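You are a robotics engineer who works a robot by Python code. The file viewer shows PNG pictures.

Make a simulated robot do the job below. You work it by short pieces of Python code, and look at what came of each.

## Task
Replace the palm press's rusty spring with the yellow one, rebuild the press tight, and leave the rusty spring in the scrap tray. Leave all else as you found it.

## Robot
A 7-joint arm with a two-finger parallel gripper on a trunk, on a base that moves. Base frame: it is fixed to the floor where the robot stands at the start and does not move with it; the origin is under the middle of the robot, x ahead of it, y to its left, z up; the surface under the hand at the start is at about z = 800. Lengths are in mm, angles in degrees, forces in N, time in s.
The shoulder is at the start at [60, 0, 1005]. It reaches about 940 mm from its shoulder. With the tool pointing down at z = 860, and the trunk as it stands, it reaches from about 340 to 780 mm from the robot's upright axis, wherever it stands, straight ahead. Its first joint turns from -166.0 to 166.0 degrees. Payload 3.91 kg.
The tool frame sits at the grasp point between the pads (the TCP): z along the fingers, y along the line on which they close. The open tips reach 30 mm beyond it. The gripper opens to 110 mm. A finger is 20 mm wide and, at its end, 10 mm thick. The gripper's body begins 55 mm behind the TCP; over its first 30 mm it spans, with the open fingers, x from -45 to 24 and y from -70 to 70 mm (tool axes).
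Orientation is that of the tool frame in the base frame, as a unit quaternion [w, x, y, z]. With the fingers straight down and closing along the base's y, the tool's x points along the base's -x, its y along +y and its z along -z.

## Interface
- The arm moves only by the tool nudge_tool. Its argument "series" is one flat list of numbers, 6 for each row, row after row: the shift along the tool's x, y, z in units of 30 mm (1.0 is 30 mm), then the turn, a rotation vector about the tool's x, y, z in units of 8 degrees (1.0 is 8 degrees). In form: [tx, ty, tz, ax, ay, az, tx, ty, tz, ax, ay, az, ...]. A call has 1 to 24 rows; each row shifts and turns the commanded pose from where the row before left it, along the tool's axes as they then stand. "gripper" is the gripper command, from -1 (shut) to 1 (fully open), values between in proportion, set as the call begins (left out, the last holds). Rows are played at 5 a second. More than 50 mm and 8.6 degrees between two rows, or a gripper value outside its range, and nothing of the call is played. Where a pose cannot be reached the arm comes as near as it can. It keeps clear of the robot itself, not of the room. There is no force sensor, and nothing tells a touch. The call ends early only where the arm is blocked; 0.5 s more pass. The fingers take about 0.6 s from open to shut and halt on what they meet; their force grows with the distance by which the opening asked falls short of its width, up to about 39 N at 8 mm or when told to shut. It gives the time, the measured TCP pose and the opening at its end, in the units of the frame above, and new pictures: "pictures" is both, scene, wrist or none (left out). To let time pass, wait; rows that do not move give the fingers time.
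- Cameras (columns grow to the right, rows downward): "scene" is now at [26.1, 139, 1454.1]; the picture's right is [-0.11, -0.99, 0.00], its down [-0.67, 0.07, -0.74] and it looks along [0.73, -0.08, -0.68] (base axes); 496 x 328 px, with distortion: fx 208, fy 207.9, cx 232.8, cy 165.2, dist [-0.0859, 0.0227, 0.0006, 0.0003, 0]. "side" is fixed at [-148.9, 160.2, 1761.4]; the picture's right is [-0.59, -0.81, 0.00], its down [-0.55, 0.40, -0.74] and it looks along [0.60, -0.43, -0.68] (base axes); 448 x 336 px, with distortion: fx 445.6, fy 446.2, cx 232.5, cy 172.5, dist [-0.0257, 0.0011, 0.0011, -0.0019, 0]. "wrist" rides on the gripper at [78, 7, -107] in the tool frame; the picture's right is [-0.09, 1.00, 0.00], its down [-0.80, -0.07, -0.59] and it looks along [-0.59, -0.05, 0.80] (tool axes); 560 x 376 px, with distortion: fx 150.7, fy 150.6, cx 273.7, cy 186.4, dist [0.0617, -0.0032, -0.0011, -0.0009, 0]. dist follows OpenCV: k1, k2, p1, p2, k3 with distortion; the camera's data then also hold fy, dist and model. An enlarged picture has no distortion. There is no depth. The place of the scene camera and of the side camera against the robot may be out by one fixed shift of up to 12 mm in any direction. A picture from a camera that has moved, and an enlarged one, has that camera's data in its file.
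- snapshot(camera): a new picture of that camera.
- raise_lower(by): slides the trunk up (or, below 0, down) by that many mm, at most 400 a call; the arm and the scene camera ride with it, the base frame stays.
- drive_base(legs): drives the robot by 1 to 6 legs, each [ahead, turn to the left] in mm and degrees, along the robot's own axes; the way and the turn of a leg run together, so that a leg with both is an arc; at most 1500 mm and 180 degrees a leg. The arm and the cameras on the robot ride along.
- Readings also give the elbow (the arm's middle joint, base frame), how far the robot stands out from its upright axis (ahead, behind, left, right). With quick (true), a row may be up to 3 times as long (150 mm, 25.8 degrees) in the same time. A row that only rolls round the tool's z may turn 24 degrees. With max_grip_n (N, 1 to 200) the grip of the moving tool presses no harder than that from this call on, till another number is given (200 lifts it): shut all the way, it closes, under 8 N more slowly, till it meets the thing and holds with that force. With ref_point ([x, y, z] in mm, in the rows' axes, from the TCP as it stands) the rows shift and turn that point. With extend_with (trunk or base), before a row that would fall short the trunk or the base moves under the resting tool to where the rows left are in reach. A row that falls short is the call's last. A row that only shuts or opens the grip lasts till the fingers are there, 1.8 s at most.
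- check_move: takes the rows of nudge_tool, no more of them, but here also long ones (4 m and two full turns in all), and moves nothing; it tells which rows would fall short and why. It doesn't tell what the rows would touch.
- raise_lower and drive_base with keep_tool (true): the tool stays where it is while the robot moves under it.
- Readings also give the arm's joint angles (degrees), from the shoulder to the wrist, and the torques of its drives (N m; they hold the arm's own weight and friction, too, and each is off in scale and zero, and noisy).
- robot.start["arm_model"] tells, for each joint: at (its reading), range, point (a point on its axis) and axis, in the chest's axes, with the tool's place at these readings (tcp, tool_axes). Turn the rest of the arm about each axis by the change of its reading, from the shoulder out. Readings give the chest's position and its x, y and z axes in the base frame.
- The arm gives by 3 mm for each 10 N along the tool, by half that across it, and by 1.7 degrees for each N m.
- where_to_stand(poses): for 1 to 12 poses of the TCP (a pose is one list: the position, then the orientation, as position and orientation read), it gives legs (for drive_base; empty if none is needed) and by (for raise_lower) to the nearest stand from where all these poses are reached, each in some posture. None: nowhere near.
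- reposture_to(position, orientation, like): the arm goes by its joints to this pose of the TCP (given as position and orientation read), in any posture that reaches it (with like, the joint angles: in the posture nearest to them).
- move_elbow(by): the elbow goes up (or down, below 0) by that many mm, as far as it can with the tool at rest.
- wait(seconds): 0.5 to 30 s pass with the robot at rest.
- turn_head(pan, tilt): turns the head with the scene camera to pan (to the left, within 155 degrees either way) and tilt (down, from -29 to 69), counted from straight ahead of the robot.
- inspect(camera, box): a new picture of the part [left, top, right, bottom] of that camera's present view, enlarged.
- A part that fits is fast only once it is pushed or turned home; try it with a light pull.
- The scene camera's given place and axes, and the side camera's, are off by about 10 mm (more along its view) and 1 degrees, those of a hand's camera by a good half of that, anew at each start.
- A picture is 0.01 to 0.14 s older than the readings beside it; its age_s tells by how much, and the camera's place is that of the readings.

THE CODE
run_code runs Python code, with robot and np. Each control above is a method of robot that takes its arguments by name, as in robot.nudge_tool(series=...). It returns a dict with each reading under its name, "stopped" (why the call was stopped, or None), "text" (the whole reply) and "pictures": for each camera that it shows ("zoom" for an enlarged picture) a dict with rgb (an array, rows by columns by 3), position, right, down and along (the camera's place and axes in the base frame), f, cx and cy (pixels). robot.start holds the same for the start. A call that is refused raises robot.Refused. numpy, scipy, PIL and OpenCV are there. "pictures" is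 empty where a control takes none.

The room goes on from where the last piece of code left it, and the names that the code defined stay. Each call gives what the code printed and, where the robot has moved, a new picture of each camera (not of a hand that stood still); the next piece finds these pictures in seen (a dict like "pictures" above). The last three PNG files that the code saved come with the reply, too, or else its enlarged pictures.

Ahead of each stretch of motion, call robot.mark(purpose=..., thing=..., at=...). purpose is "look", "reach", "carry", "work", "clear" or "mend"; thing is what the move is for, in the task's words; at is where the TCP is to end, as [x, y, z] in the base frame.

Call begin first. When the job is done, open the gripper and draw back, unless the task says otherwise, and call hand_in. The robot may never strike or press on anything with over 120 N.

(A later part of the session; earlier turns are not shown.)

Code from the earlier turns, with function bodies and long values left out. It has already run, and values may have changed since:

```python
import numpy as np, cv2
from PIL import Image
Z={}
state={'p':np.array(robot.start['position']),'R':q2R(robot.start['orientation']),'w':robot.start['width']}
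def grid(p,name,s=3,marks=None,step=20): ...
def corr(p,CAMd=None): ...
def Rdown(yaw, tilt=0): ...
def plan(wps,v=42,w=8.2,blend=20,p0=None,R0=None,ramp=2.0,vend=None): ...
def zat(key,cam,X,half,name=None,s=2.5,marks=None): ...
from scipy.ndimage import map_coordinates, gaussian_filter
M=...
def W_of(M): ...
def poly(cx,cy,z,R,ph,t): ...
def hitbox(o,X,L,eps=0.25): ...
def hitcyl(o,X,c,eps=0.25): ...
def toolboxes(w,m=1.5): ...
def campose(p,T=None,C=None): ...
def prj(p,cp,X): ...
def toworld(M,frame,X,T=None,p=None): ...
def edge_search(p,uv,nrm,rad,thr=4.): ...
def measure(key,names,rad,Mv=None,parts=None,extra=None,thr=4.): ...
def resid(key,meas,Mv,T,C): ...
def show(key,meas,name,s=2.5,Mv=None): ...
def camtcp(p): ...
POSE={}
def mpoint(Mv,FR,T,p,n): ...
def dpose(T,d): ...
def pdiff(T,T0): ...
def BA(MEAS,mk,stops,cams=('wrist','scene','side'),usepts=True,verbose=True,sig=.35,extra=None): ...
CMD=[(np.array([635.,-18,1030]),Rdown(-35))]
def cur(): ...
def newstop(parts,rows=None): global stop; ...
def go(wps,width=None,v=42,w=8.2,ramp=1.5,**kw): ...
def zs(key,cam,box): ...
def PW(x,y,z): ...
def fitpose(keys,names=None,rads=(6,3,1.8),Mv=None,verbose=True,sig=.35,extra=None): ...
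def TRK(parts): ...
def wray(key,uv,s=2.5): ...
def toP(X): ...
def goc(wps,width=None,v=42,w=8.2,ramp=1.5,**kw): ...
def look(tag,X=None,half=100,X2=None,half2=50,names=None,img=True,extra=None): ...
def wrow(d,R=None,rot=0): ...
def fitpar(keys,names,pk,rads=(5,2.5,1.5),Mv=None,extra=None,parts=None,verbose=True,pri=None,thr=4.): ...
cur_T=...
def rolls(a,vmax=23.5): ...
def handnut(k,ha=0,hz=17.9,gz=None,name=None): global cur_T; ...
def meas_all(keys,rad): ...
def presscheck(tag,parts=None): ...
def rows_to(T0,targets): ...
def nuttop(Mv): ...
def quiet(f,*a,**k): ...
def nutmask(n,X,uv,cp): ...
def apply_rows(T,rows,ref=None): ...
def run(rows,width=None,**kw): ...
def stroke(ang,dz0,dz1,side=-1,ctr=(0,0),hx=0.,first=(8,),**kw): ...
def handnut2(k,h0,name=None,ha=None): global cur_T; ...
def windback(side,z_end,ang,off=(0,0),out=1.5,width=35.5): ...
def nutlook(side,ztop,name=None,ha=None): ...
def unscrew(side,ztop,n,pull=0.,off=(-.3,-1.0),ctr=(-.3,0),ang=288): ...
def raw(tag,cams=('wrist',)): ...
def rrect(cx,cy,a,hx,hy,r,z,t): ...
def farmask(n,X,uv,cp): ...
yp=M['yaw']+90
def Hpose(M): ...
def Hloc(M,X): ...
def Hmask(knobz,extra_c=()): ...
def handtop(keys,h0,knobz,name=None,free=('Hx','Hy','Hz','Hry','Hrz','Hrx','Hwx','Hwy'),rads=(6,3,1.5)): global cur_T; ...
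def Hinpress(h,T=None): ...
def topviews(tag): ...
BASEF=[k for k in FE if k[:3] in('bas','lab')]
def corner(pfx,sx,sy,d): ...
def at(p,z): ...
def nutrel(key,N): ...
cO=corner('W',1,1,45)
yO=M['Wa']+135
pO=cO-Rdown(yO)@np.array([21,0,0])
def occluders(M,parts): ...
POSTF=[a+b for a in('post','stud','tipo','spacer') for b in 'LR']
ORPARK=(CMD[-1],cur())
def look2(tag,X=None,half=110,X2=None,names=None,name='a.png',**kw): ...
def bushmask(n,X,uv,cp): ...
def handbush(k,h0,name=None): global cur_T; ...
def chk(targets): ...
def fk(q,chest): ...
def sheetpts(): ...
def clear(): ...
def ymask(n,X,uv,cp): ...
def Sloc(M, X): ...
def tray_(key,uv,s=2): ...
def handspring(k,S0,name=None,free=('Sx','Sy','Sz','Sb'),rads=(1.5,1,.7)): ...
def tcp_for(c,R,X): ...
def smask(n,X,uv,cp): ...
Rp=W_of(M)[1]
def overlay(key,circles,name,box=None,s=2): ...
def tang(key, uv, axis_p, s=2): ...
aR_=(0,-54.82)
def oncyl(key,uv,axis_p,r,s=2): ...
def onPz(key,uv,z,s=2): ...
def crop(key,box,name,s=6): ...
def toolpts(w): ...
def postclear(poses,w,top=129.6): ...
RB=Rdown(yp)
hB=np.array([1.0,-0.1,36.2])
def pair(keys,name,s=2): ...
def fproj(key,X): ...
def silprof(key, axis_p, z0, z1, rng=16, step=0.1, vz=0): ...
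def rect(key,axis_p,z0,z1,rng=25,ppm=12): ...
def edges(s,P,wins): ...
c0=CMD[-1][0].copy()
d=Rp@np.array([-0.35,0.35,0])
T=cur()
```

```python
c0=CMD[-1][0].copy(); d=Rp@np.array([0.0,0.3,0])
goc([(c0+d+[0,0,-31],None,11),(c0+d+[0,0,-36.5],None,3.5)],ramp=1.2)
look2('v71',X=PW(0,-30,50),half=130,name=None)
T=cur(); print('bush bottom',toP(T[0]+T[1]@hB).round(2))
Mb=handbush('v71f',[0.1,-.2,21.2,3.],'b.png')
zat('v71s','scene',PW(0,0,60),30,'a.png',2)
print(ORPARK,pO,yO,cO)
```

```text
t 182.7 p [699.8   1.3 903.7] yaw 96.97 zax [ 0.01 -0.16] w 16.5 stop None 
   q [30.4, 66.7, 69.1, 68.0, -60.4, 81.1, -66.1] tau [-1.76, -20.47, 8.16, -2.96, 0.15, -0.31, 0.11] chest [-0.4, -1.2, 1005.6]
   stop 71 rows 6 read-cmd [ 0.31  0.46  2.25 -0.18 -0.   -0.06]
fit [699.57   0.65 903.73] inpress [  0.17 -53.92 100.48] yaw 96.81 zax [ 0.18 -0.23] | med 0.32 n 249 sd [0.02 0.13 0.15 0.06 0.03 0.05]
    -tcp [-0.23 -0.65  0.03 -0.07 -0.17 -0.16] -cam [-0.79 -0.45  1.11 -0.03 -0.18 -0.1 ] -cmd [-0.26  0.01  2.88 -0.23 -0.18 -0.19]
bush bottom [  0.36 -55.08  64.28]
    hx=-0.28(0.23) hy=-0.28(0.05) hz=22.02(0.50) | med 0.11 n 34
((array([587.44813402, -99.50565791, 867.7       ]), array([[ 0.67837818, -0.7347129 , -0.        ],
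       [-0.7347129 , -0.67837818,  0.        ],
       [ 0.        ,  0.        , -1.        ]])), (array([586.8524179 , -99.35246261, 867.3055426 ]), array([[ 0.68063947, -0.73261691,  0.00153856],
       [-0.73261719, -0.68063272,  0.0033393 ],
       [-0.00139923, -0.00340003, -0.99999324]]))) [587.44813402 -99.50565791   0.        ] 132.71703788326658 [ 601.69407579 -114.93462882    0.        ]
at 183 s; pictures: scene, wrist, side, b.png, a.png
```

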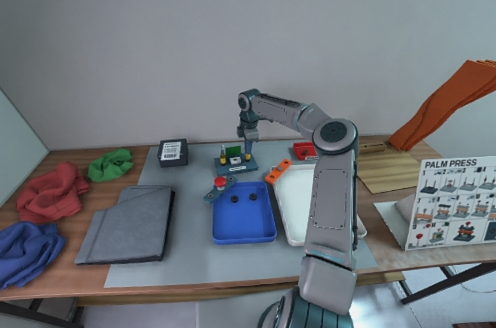

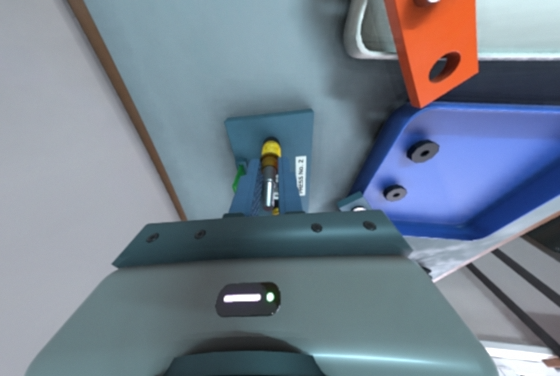

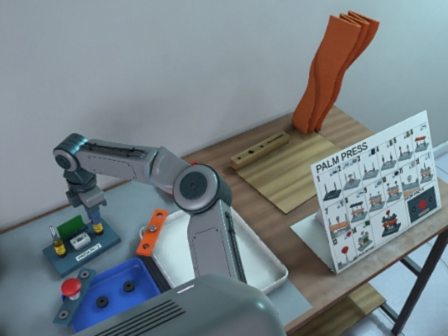

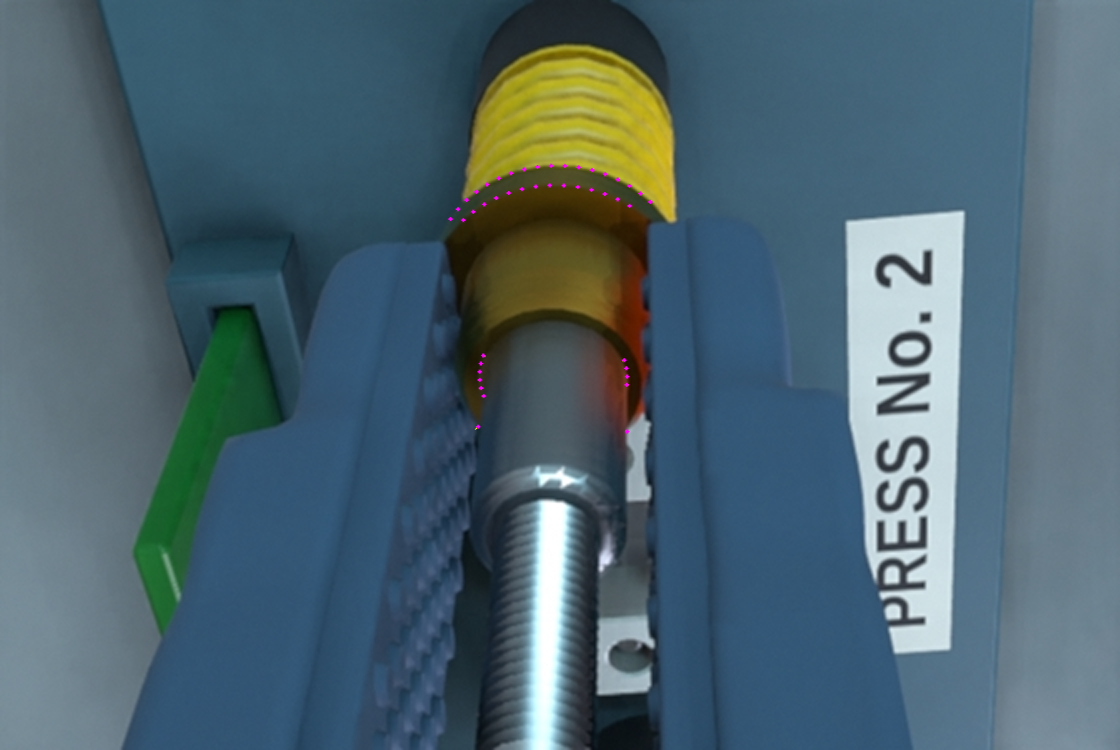

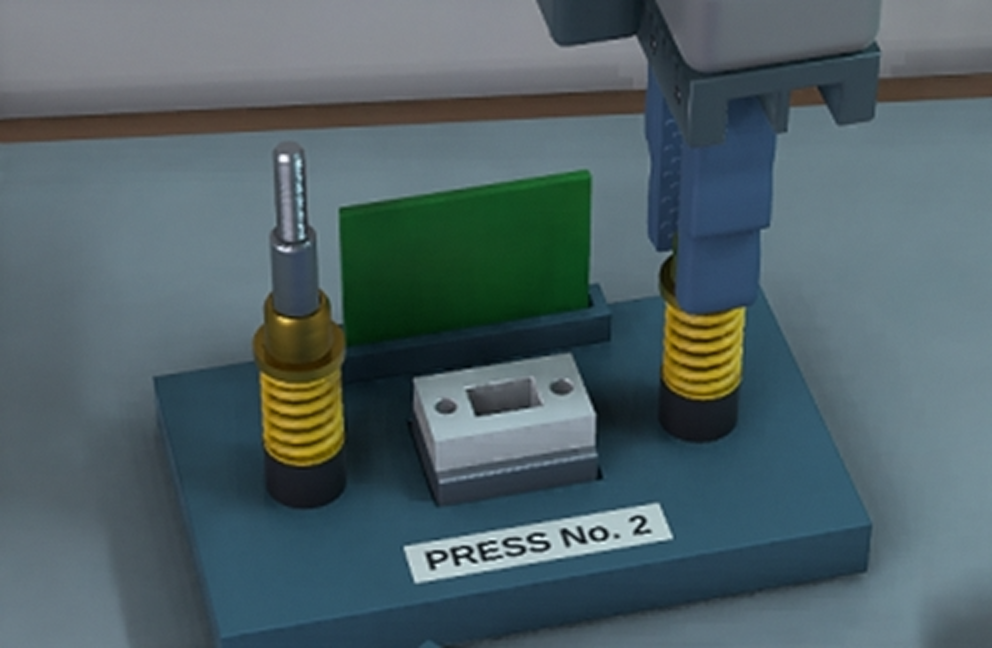

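```python
robot.mark(purpose='clear',thing='brass bush',at=[float(x) for x in PW(0,-88,112)])
state['held']=[]; state['parts']=set()
run([[0]*6],max_grip_n=12,width=0) if False else None
run([[0]*6,[0]*6],width=46)
RO=Rdown(yO); gO=np.array([587.2,-99.4,868.6])
robot.mark(purpose='reach',thing='orange plate',at=[float(x) for x in gO])
wp=[(PW(0,-85,110),RB,22),(at(gO,900)+[12,8,0],RO,35),(at(gO,880),RO,18),(gO,RO,7)]
poses=plan(wp,42,8.2,p0=CMD[-1][0],R0=CMD[-1][1],ramp=1.5); print(len(poses),postclear(poses,46))
goc(wp,ramp=1.5)
topviews('v73t'); raw('r73')
grid(Z['v73t'],'a.png',2); grid(Z['w46t'],'b.png',2)
zat('v73s','scene',PW(0,0,60),30,'c.png',2)
```

```text
t 183.5 p [699.8   2.6 900. ] yaw 97.54 zax [ 0.01 -0.16] w 46.3 stop None 
   q [30.3, 66.9, 69.0, 68.1, -60.6, 80.9, -66.4] tau [-0.1, -22.33, 8.78, -4.05, -0.04, 0.12, 0.08] chest [-0.1, -1.0, 1005.6]
   stop 72 rows 2 read-cmd [ 0.13  2.18 -0.97 -0.16 -0.03  0.43]
11 [(16.7, 873), (17.7, 880), (17.5, 881), (19.6, 879), (28.2, 876), (42.0, 873), (61.1, 868), (71.3, 857), (75.5, 847), (75.8, 841), (75.8, 839)]
t 186.1 p [587.9 -98.2 867.8] yaw 132.87 zax [ 0. -0.] w 46.3 stop None 
   q [55.0, 65.2, 75.3, 96.7, -66.0, 73.9, -97.9] tau [-0.61, -18.12, 9.61, -3.3, -0.12, 0.01, 0.14] chest [-0.3, 0.8, 1004.7]
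   stop 73 rows 11 read-cmd [ 0.6   1.43 -1.1  -0.03  0.04  0.13]
at 186 s; pictures: scene, wrist, side, a.png, b.png, c.png
```

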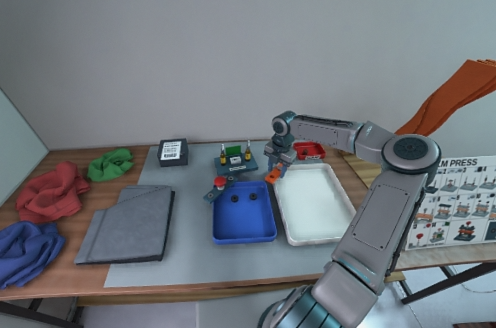

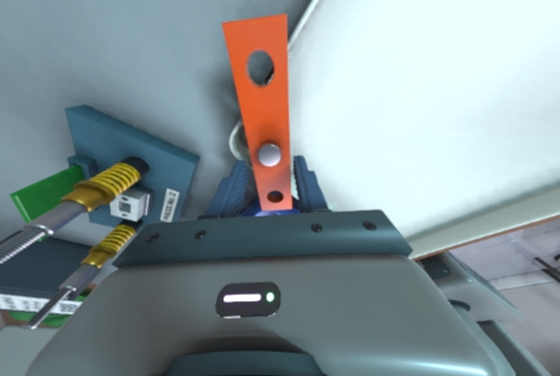

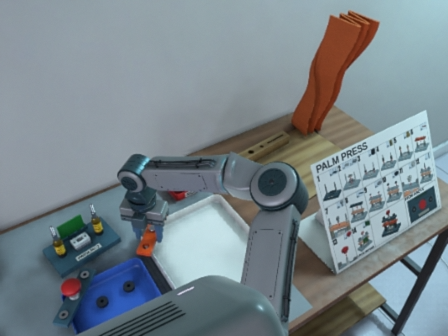

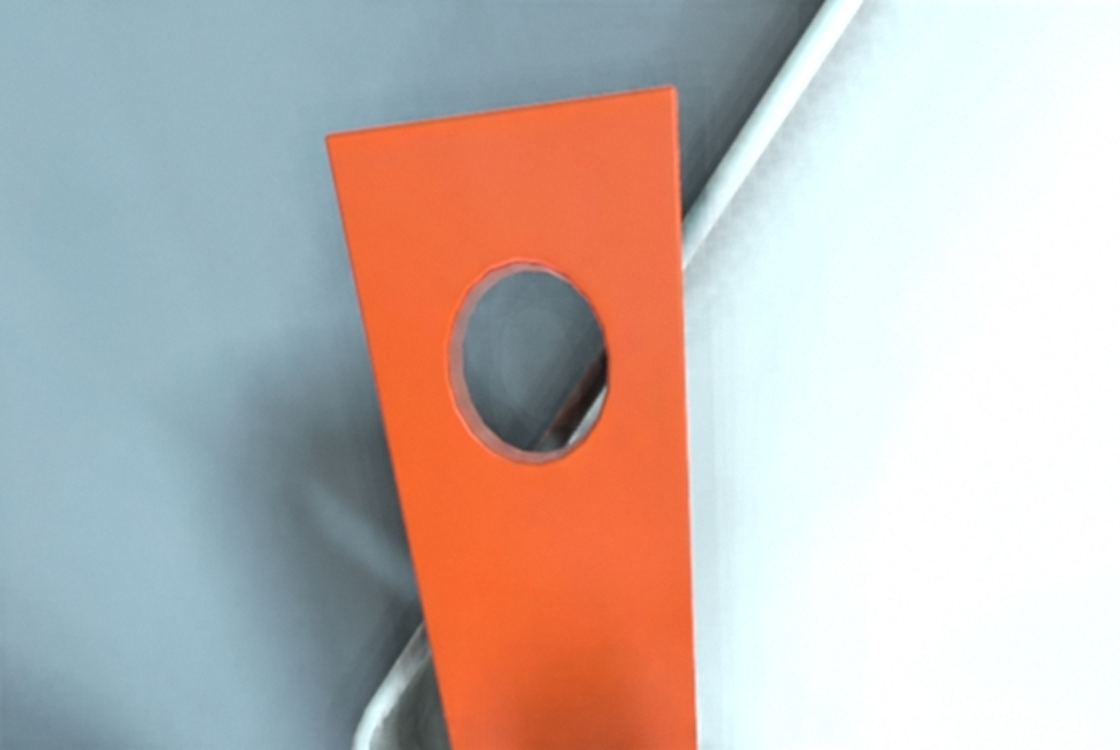

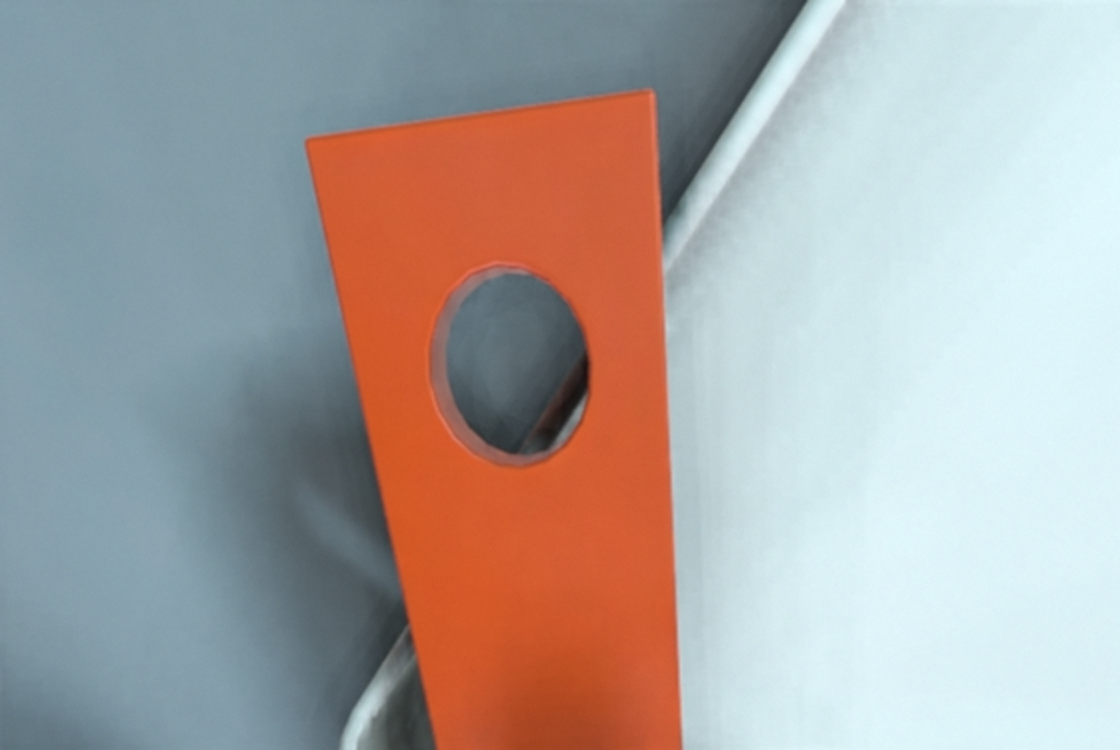

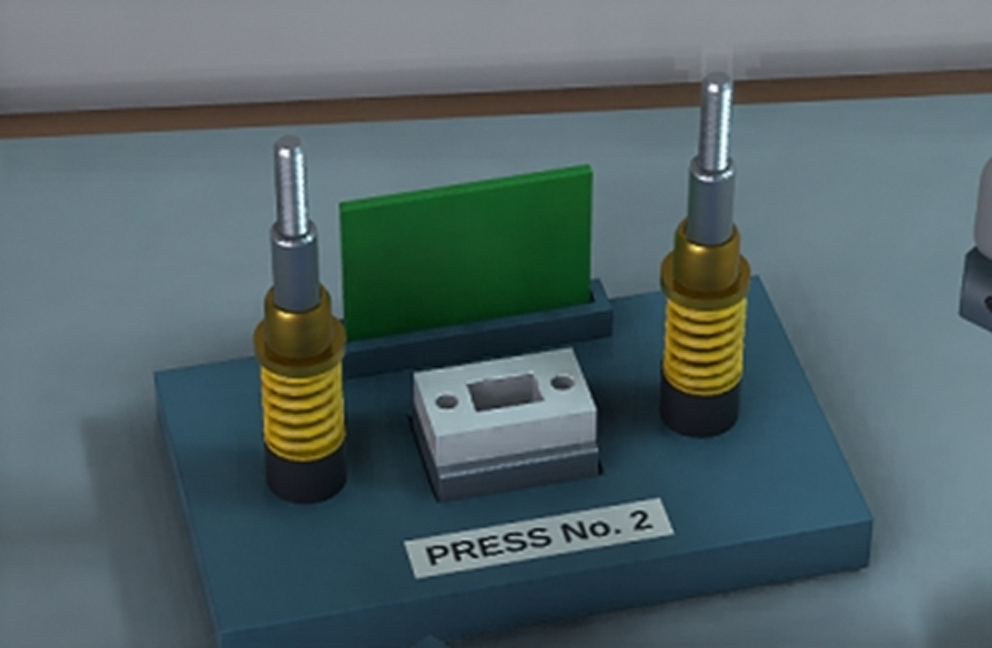

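```python
def handor(keys,h0,name=None,free=('Hx','Hy','Hz','Hry','Hrz','Hrx'),rads=(6,3,1.5),pri=None,names=('Hlong0','Hlong1','Hend0','Hhole0','Hhole1')):
    global cur_T
    cur_T=[POSE[Z[keys[0]]['stop']],h0['Hx'],h0['Hz']]
    Mv,me=fitpar(keys,list(names),list(free),Mv=dict(M,**h0,thz=0.),parts={'nospringL','nospringR'},extra=Hmask(None,[(h0['Hx'],0,10.5,h0['Hz']-10.5,h0['Hz']-.3)]),pri=pri or {'Hrx':(0,.15)},rads=rads,thr=2.5)
    if name: show(keys[0],me[keys[0]],name,2,Mv)
    if name and len(keys)>1: show(keys[1],me[keys[1]],'b.png',2,Mv)
    return {k:Mv[k] for k in('Hx','Hy','Hz','Hrx','Hry','Hrz')}
zs('v73l','wrist',[222,140,322,207+0]); zs('v73l','wrist',[225,150,325,217])
h0=dict(Hx=21.,Hy=1.5,Hz=20.,Hrx=0.,Hry=0.,Hrz=0.)
ho=handor(['v73t','v73l','v73tw'],h0,'a.png',rads=(12,6,3,1.5))
ho43=handor(['w43t','w43l','w43tw'],dict(h0,Hy=0,Hz=20.8),rads=(12,6,3,1.5)); print(Hinpress(ho43,POSE[43]))
ho45=handor(['w45t','w45tw'],dict(h0,Hy=0,Hz=20.8),rads=(12,6,3,1.5))
ho46=handor(['w46t','w46tw'],dict(h0,Hy=0,Hz=20.8),rads=(12,6,3,1.5))
```

```text
Hx=20.92(0.01) Hy=2.34(0.01) Hz=19.84(0.03) Hry=1.06(0.03) Hrz=0.36(0.01) Hrx=0.18(0.13) | med 0.44 n 305
    Hx=20.78(0.01) Hy=-0.17(0.01) Hz=20.27(0.03) Hry=1.47(0.04) Hrz=0.58(0.01) Hrx=0.60(0.12) | med 0.48 n 287
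[array([ -0.23, -54.63,  80.44]), array([ 0.18, 54.98, 77.77])]
    Hx=20.78(0.01) Hy=0.17(0.03) Hz=19.11(0.20) Hry=0.42(0.18) Hrz=0.29(0.03) Hrx=-0.19(0.13) | med 0.21 n 180
    Hx=20.84(0.01) Hy=0.32(0.03) Hz=18.96(0.19) Hry=0.43(0.18) Hrz=0.29(0.03) Hrx=-0.20(0.13) | med 0.21 n 185
at 186 s; pictures: a.png, b.png
```

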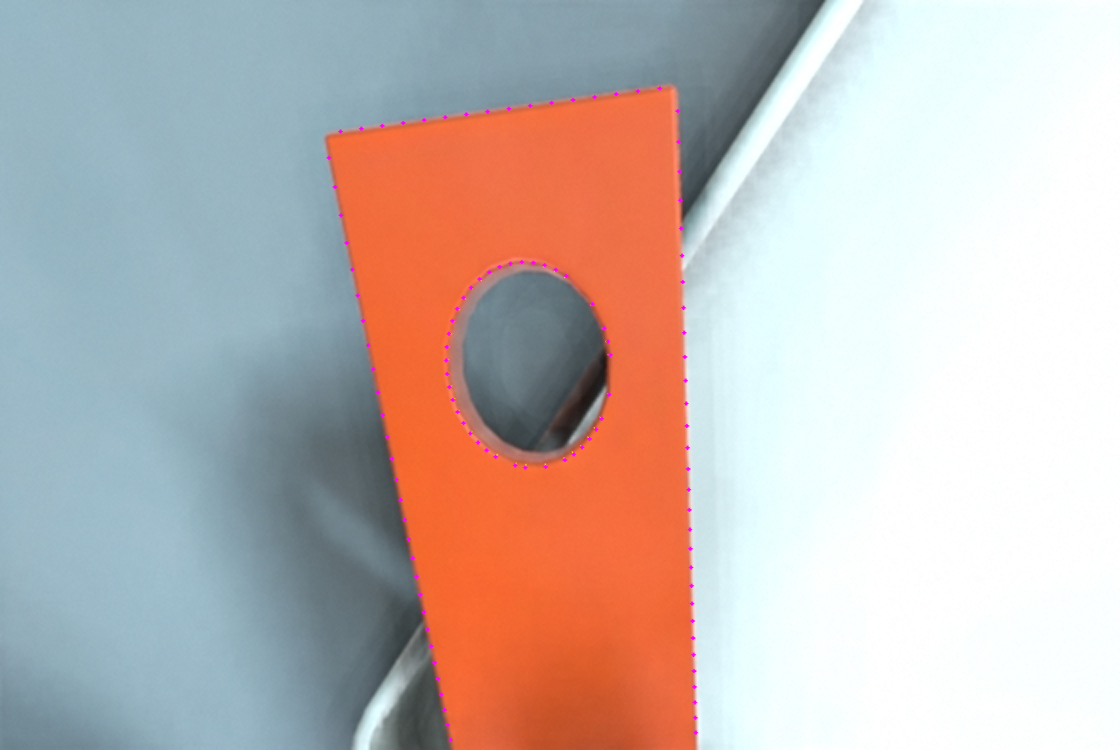

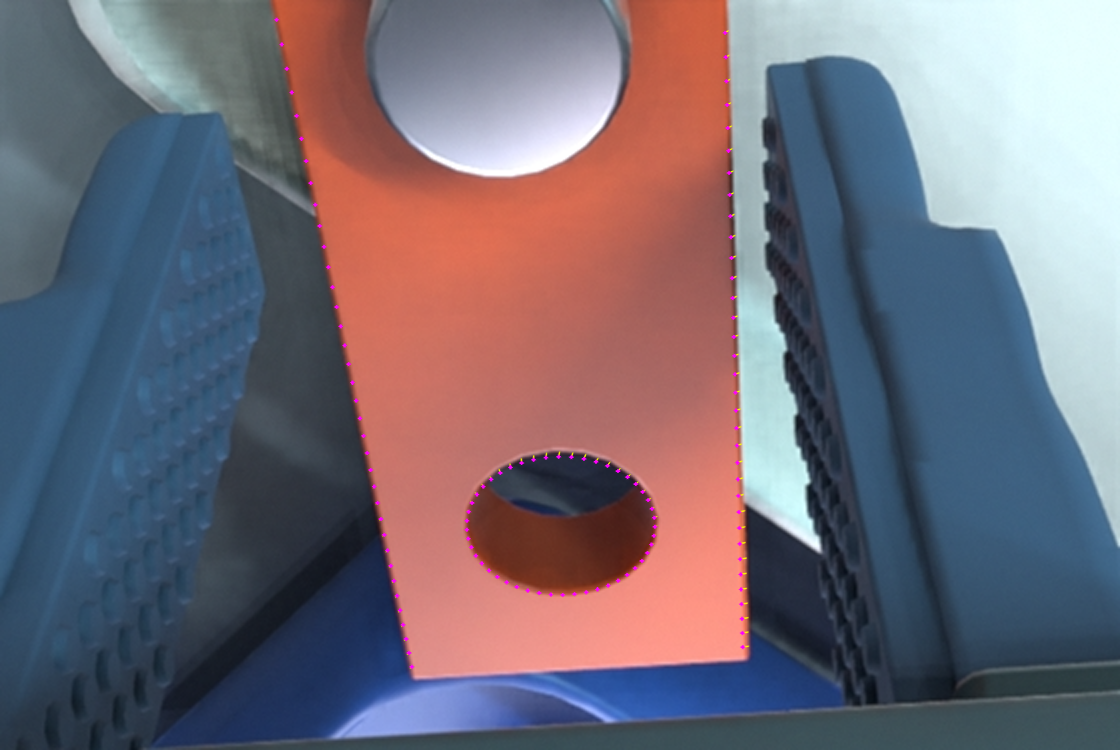

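```python
run([[0,2.0/30,0,0,0,0],[0]*6],width=0,max_grip_n=38)
topviews('v74t'); zs('v74l','wrist',[225,150,325,217])
ho=handor(['v74t','v74l','v74tw'],dict(ho,Hy=.3),'a.png')
print(state['w'])
```

```text
t 187.1 p [585.6 -98.5 866.4] yaw 132.87 zax [-0.21  0.09] w 35.6 stop None 
   q [55.4, 65.0, 75.4, 97.2, -65.9, 73.8, -97.9] tau [-0.43, -18.69, 10.43, -3.74, -0.14, 0.05, 0.1] chest [-0.1, 0.7, 1004.7]
   stop 74 rows 2 read-cmd [ 0.39  2.03 -1.12  0.06  0.19  0.12]
    Hx=21.19(0.01) Hy=0.22(0.01) Hz=19.45(0.03) Hry=1.09(0.03) Hrz=0.88(0.01) Hrx=0.00(0.13) | med 0.45 n 281
35.6
at 187 s; pictures: scene, wrist, side, a.png, b.png
```

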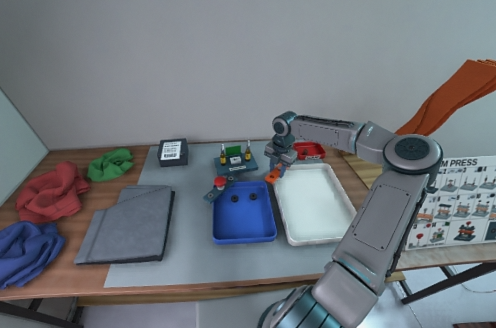

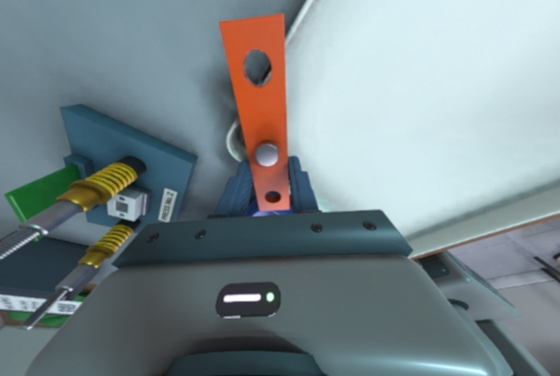

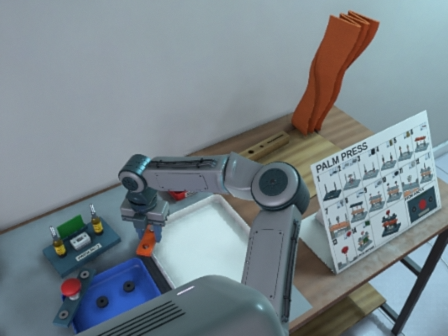

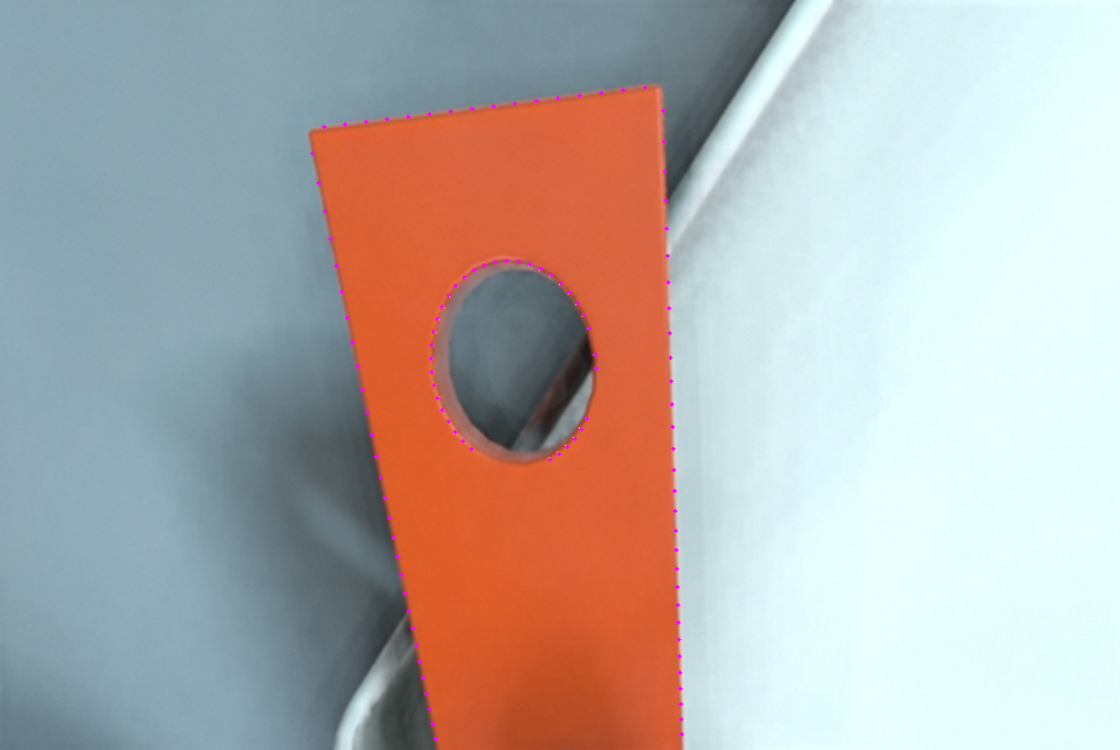

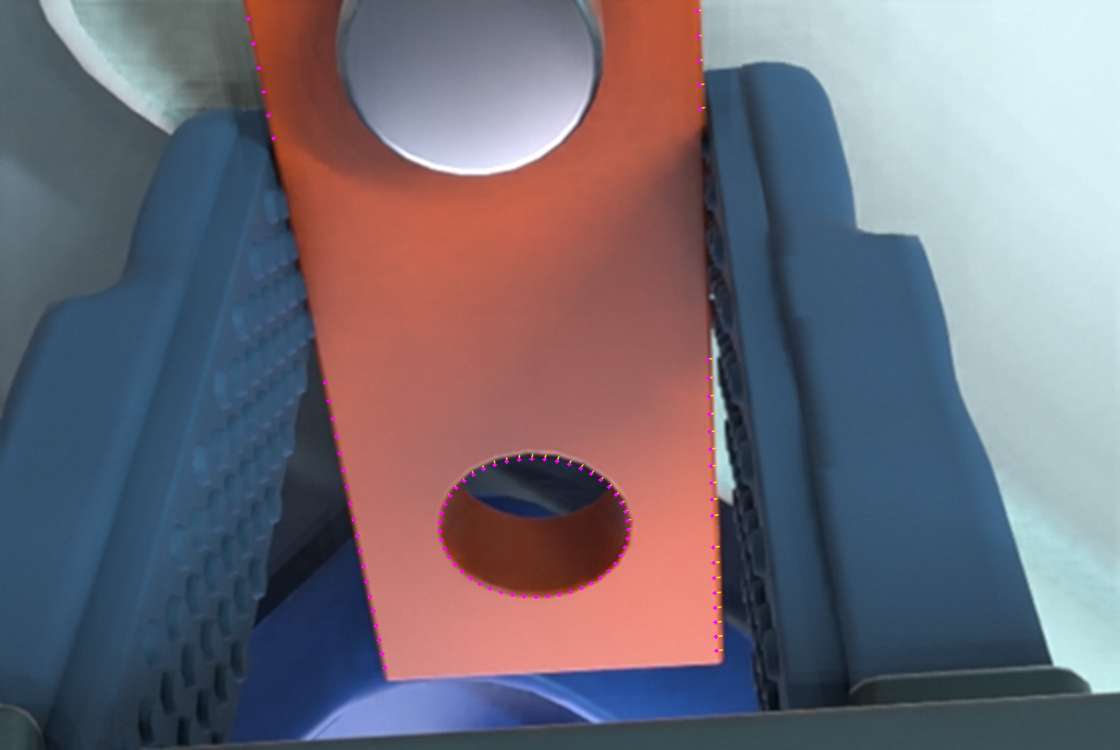

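```python
def platepts(h,drop=30,rdrop=6):
    o,R=Hpose(dict(h,Hry=0)); P=np.array(np.meshgrid(np.arange(-75.5,76,3),np.arange(-17.5,18,3.5),[0,6,12.3])).reshape(3,-1).T
    Q=np.array([[rdrop*np.cos(a),rdrop*np.sin(a),z] for a in np.arange(0,6.28,.8) for z in np.arange(12,12.3+drop+1,3)])
    return P@R.T+o,Q@R.T+o
def objclear(poses,P):
    out=[]
    for p,R in poses:
        X=toP(P@R.T+p); m=1e9
        for u in(54.82,-54.82):
            dr=np.maximum(np.hypot(X[:,0],X[:,1]-u)-np.where(X[:,2]<67,12,np.where(X[:,2]<103,6,4)),0); dz=np.maximum(X[:,2]-129.6,0); m=min(m,np.hypot(dr,dz).min())
        out.append(round(float(m),1))
    return out
state['held']=[((-55,97),(-18.5,18.5),(18.5,33)),((10,32),(-11,11),(9,20))]
RH=Rdown(yp+0.6)
hovO=PW(0,0,137.5+12.3)-RH@np.array([ho['Hx'],ho['Hy'],ho['Hz']])
c0=CMD[-1][0].copy()
wp=[(c0+[0,0,42],None,20),(np.array([618,-45,978.]),Rdown(118),38),(hovO+Rp@np.array([-14,-8,8]),RH,38),(hovO,RH,9)]
poses=plan(wp,42,8.2,p0=CMD[-1][0],R0=CMD[-1][1],ramp=1.8); P_,Q_=platepts(ho); print(len(poses),objclear(poses,np.vstack([P_,Q_])))
print([ (Q_[-1]@R.T+p).round(0).tolist() for p,R in poses])
robot.mark(purpose='carry',thing='orange plate',at=[float(x) for x in hovO+[0,0,66.5-137.5]])
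goc(wp,ramp=1.8)
def orlook(tag,h,X=None,half=110,name='a.png'):
    topviews(tag+'t'); zs(tag+'l','wrist',[225,150,325,217])
    zat(tag,'wrist',PW(0,-30,60) if X is None else X,half)
    me=fitpose([tag,tag+'t',tag+'l'],names=BASEF+POSTF)
    if name: show(tag,me[tag],'c.png',2)
    h=handor([tag+'t',tag+'l',tag+'tw'],h,name); print(Hinpress(h)); return h
ho=orlook('v75',ho)
```

```text
12 [122.2, 122.2, 123.2, 106.3, 84.7, 60.1, 35.6, 18.2, 14.8, 12.1, 9.0, 7.9]
[[606.0, -117.0, 813.0], [606.0, -117.0, 828.0], [608.0, -113.0, 849.0], [616.0, -99.0, 873.0], [627.0, -78.0, 899.0], [640.0, -53.0, 914.0], [654.0, -23.0, 918.0], [669.0, 8.0, 918.0], [682.0, 33.0, 918.0], [690.0, 45.0, 915.0], [695.0, 49.0, 912.0], [697.0, 50.0, 911.0]]
t 189.8 p [689.7  76.3 971.8] yaw 97.87 zax [-0.09  0.08] w 35.5 stop None 
   q [23.0, 60.8, 69.7, 64.4, -55.0, 86.5, -62.8] tau [-0.41, -22.34, 8.67, -4.91, -0.14, 0.06, 0.1] chest [-0.1, 0.9, 1004.9]
   stop 75 rows 12 read-cmd [-0.25  1.19 -0.01  0.07  0.13  0.21]
fit [690.43  75.92 974.07] inpress [  0.26  21.9  170.81] yaw 97.64 zax [-0.15 -0.09] | med 0.24 n 161 sd [0.34 0.35 0.32 0.12 0.12 0.05]
    -tcp [ 0.73 -0.38  2.27 -0.16  0.06 -0.22] -cam [ 0.24 -0.74  0.76 -0.16 -0.03 -0.1 ] -cmd [ 0.17  0.74  1.56 -0.09  0.15  0.04]
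    Hx=21.23(0.01) Hy=0.30(0.01) Hz=19.78(0.03) Hry=1.47(0.03) Hrz=0.85(0.01) Hrx=0.29(0.12) | med 0.57 n 286
[array([ -0.05, -54.15, 152.54]), array([  0.35,  55.45, 149.59])]
at 190 s; pictures: scene, wrist, side, c.png, a.png, b.png
```

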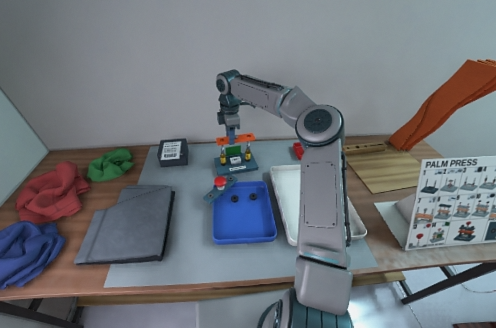

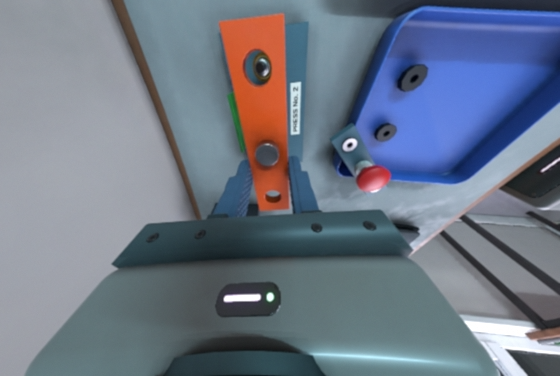

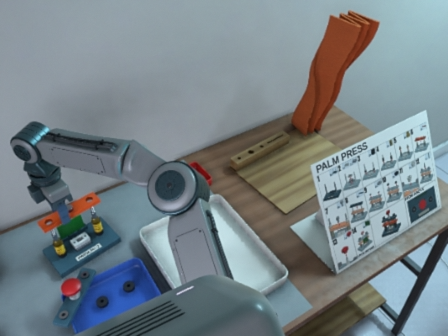

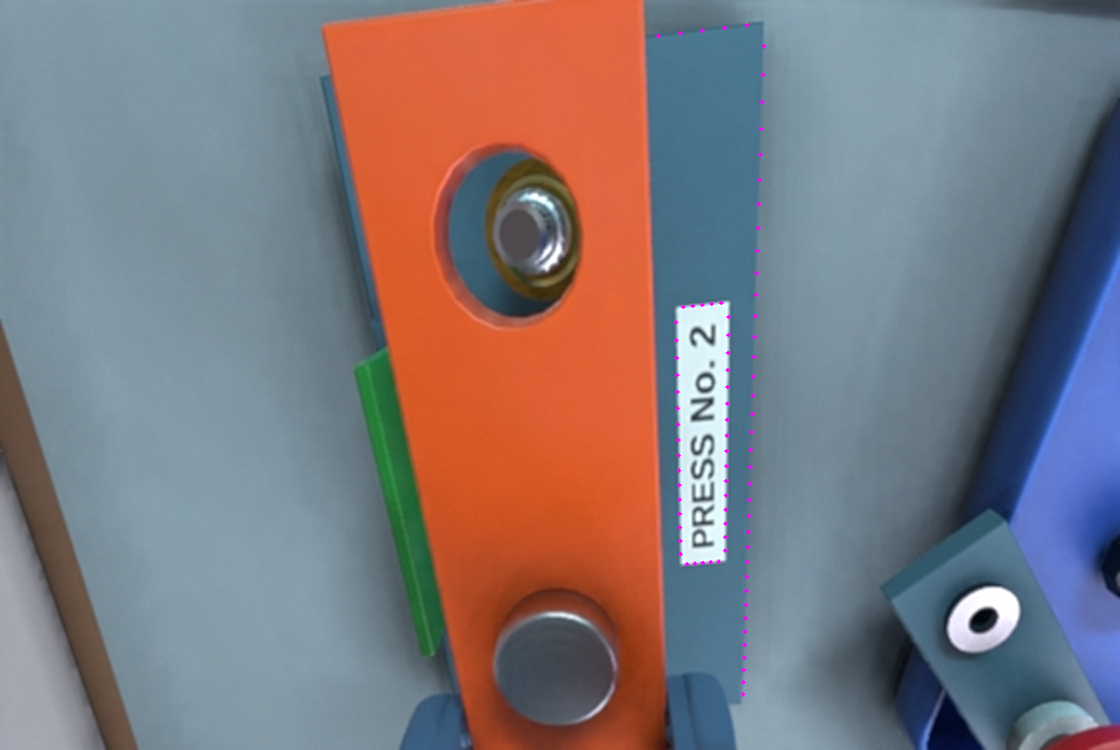

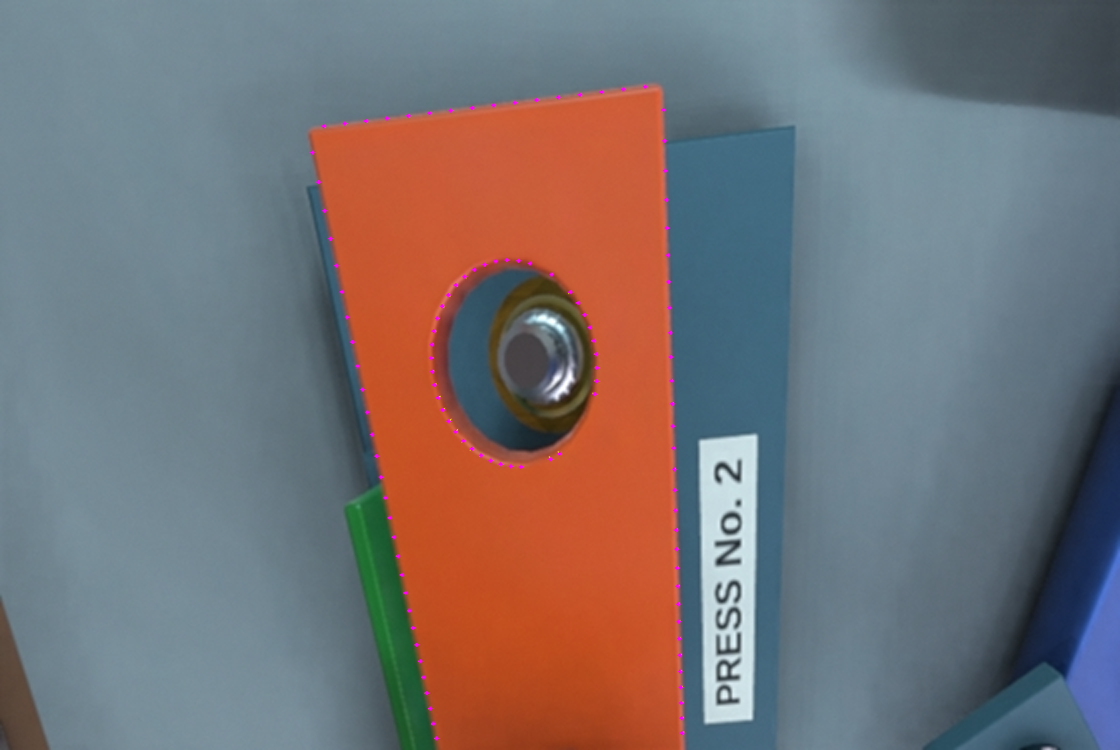

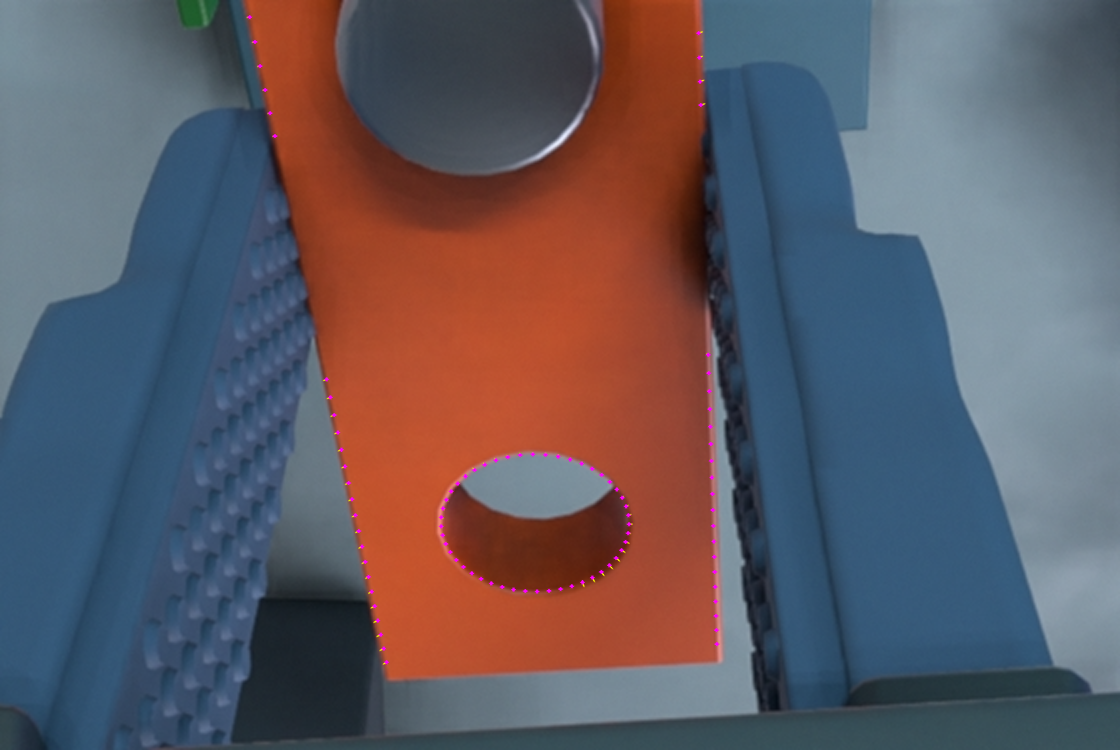

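```python
zat('v75s','scene',PW(0,0,110),32)
c0=CMD[-1][0].copy(); d=Rp@np.array([-0.15,-0.45,0])
goc([(c0+d+[0,0,-6],None,8),(c0+d+[0,0,-49],None,15),(c0+d+[0,0,-55.5],None,4.5)],ramp=1.3)
ho=orlook('v76',ho,half=120)
zat('v76s','scene',PW(0,0,75),30); zat('v76d','side',PW(0,0,75),45)
pair(['v75s','v76s'],'b.png',1.6); grid(Z['v76d'],'c.png',2.4)
```

```text
t 191.5 p [689.2  75.6 915.7] yaw 97.87 zax [-0.09  0.08] w 35.5 stop None 
   q [24.1, 64.7, 68.5, 68.8, -58.2, 81.2, -60.6] tau [-0.16, -22.77, 8.9, -5.0, -0.16, 0.04, 0.07] chest [0.2, 0.1, 1005.9]
   stop 76 rows 7 read-cmd [-0.33  0.8  -0.88  0.09  0.07  0.19]
fit [690.46  75.61 916.87] inpress [  0.26  21.58 113.61] yaw 97.69 zax [-0.08 -0.33] | med 0.28 n 248 sd [0.03 0.02 0.16 0.03 0.03 0.02]
    -tcp [ 1.26  0.01  1.17 -0.41 -0.   -0.18] -cam [ 0.12 -0.04  0.21 -0.44  0.02 -0.03] -cmd [ 0.3   0.89 -0.14 -0.33  0.08  0.09]
    Hx=21.28(0.01) Hy=0.27(0.01) Hz=19.76(0.03) Hry=1.35(0.04) Hrz=0.85(0.01) Hrx=0.44(0.12) | med 0.48 n 279
[array([  0.05, -54.61,  95.57]), array([ 0.36, 54.99, 92.38])]
at 192 s; pictures: scene, wrist, side, a.png, b.png, c.png
```

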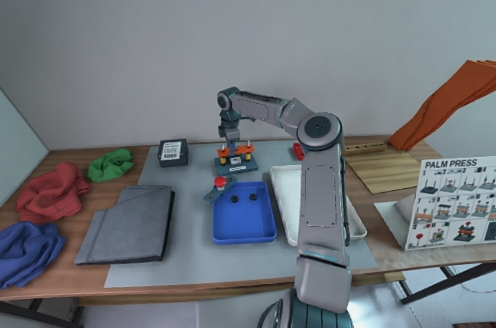

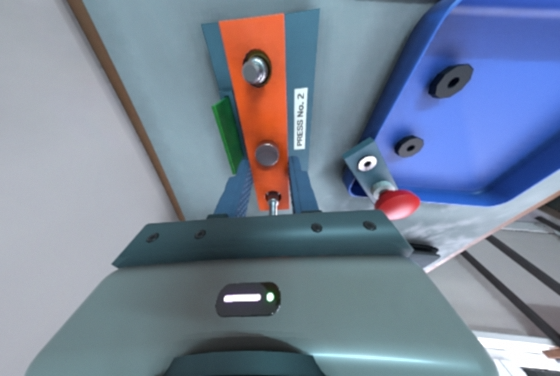

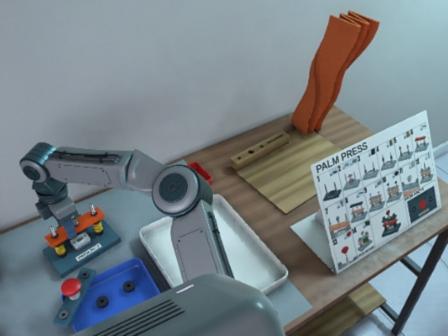

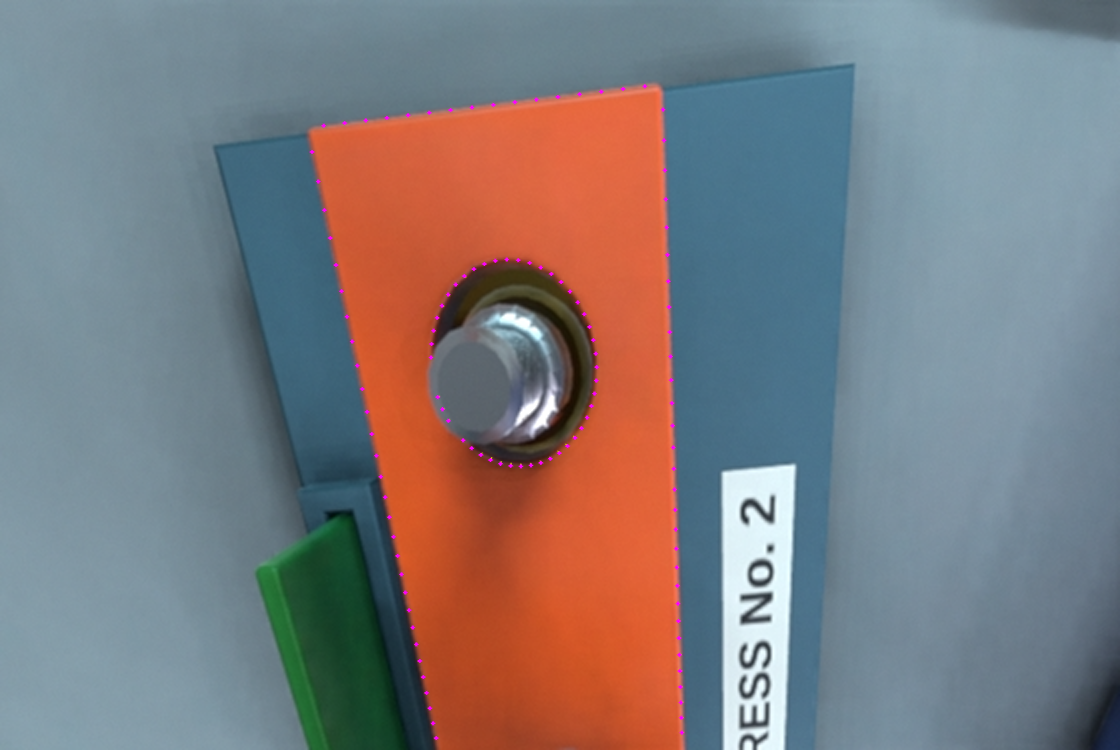

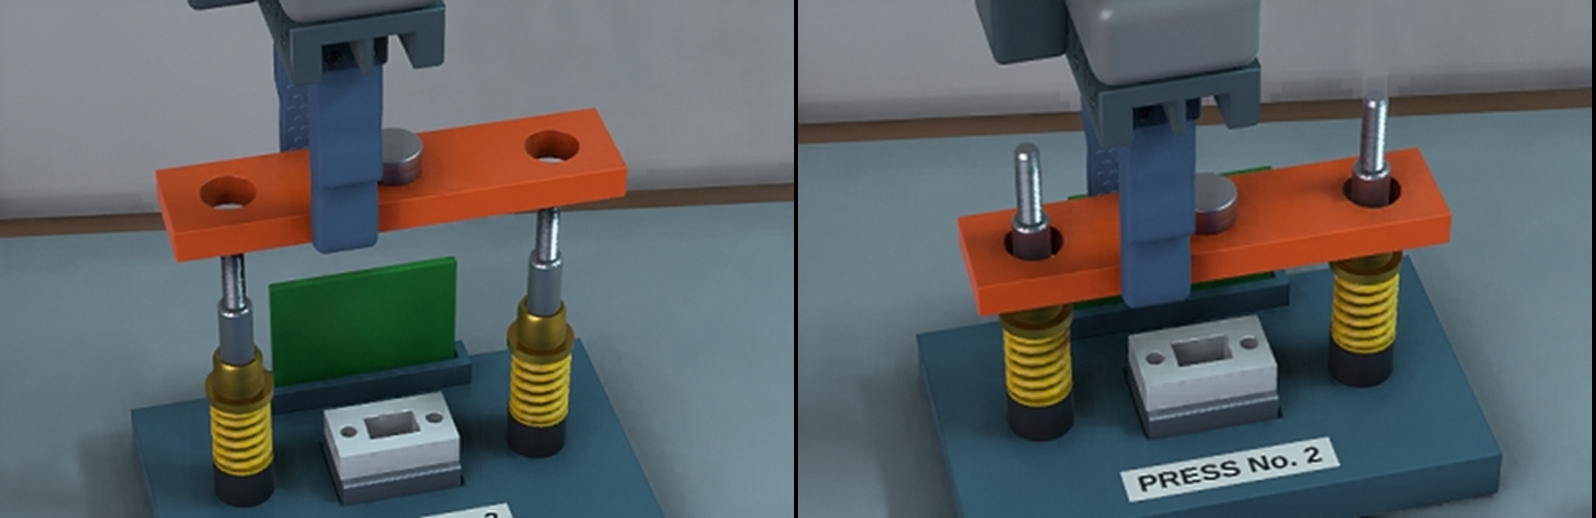

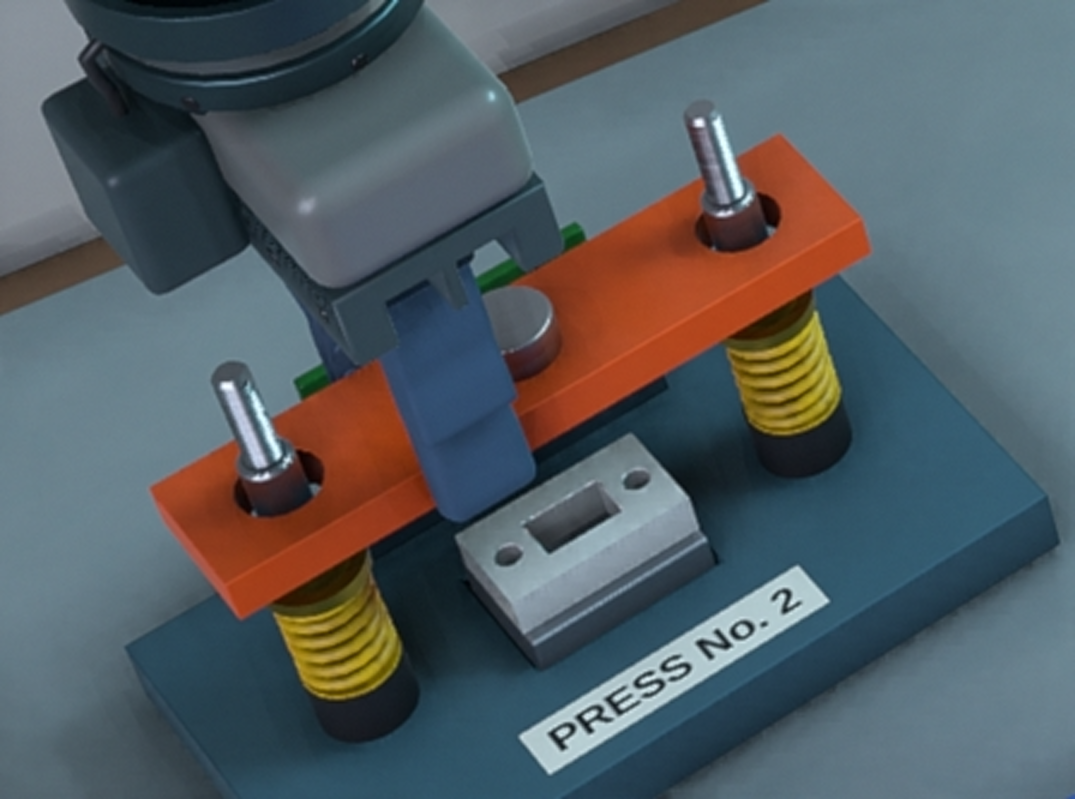

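```python
c0=CMD[-1][0].copy(); d=Rp@np.array([-0.15,0.0,0])
goc([(c0+d+[0,0,-7],None,2.0)],ramp=0.6)
ho=orlook('v77',ho,half=120,name=None)
grid(Z['v77t'],'a.png',2)
```

```text
t 192.7 p [691.   75.8 910.8] yaw 97.87 zax [-0.09  0.08] w 35.5 stop None 
   q [24.1, 65.0, 68.1, 69.2, -58.3, 80.5, -60.3] tau [-0.47, -22.7, 9.28, -4.49, -0.14, 0.12, 0.1] chest [0.3, 0.2, 1005.9]
   stop 77 rows 5 read-cmd [0.62 1.46 0.3  0.12 0.1  0.2 ]
fit [690.79  75.87 911.04] inpress [  0.61  21.8  107.78] yaw 97.73 zax [-0.44 -0.21] | med 0.26 n 264 sd [0.05 0.02 0.15 0.02 0.03 0.04]
    -tcp [-0.21  0.07  0.24 -0.28  0.35 -0.13] -cam [ 0.65 -0.86  1.11 -0.37  0.32  0.01] -cmd [ 0.77  1.17  1.03 -0.21  0.44  0.14]
    Hx=21.28(0.01) Hy=0.27(0.01) Hz=19.74(0.03) Hry=1.37(0.04) Hrz=0.85(0.01) Hrx=0.44(0.12) | med 0.49 n 269
[array([  0.36, -54.33,  89.56]), array([ 0.55, 55.27, 86.65])]
at 193 s; pictures: scene, wrist, side, a.png
```

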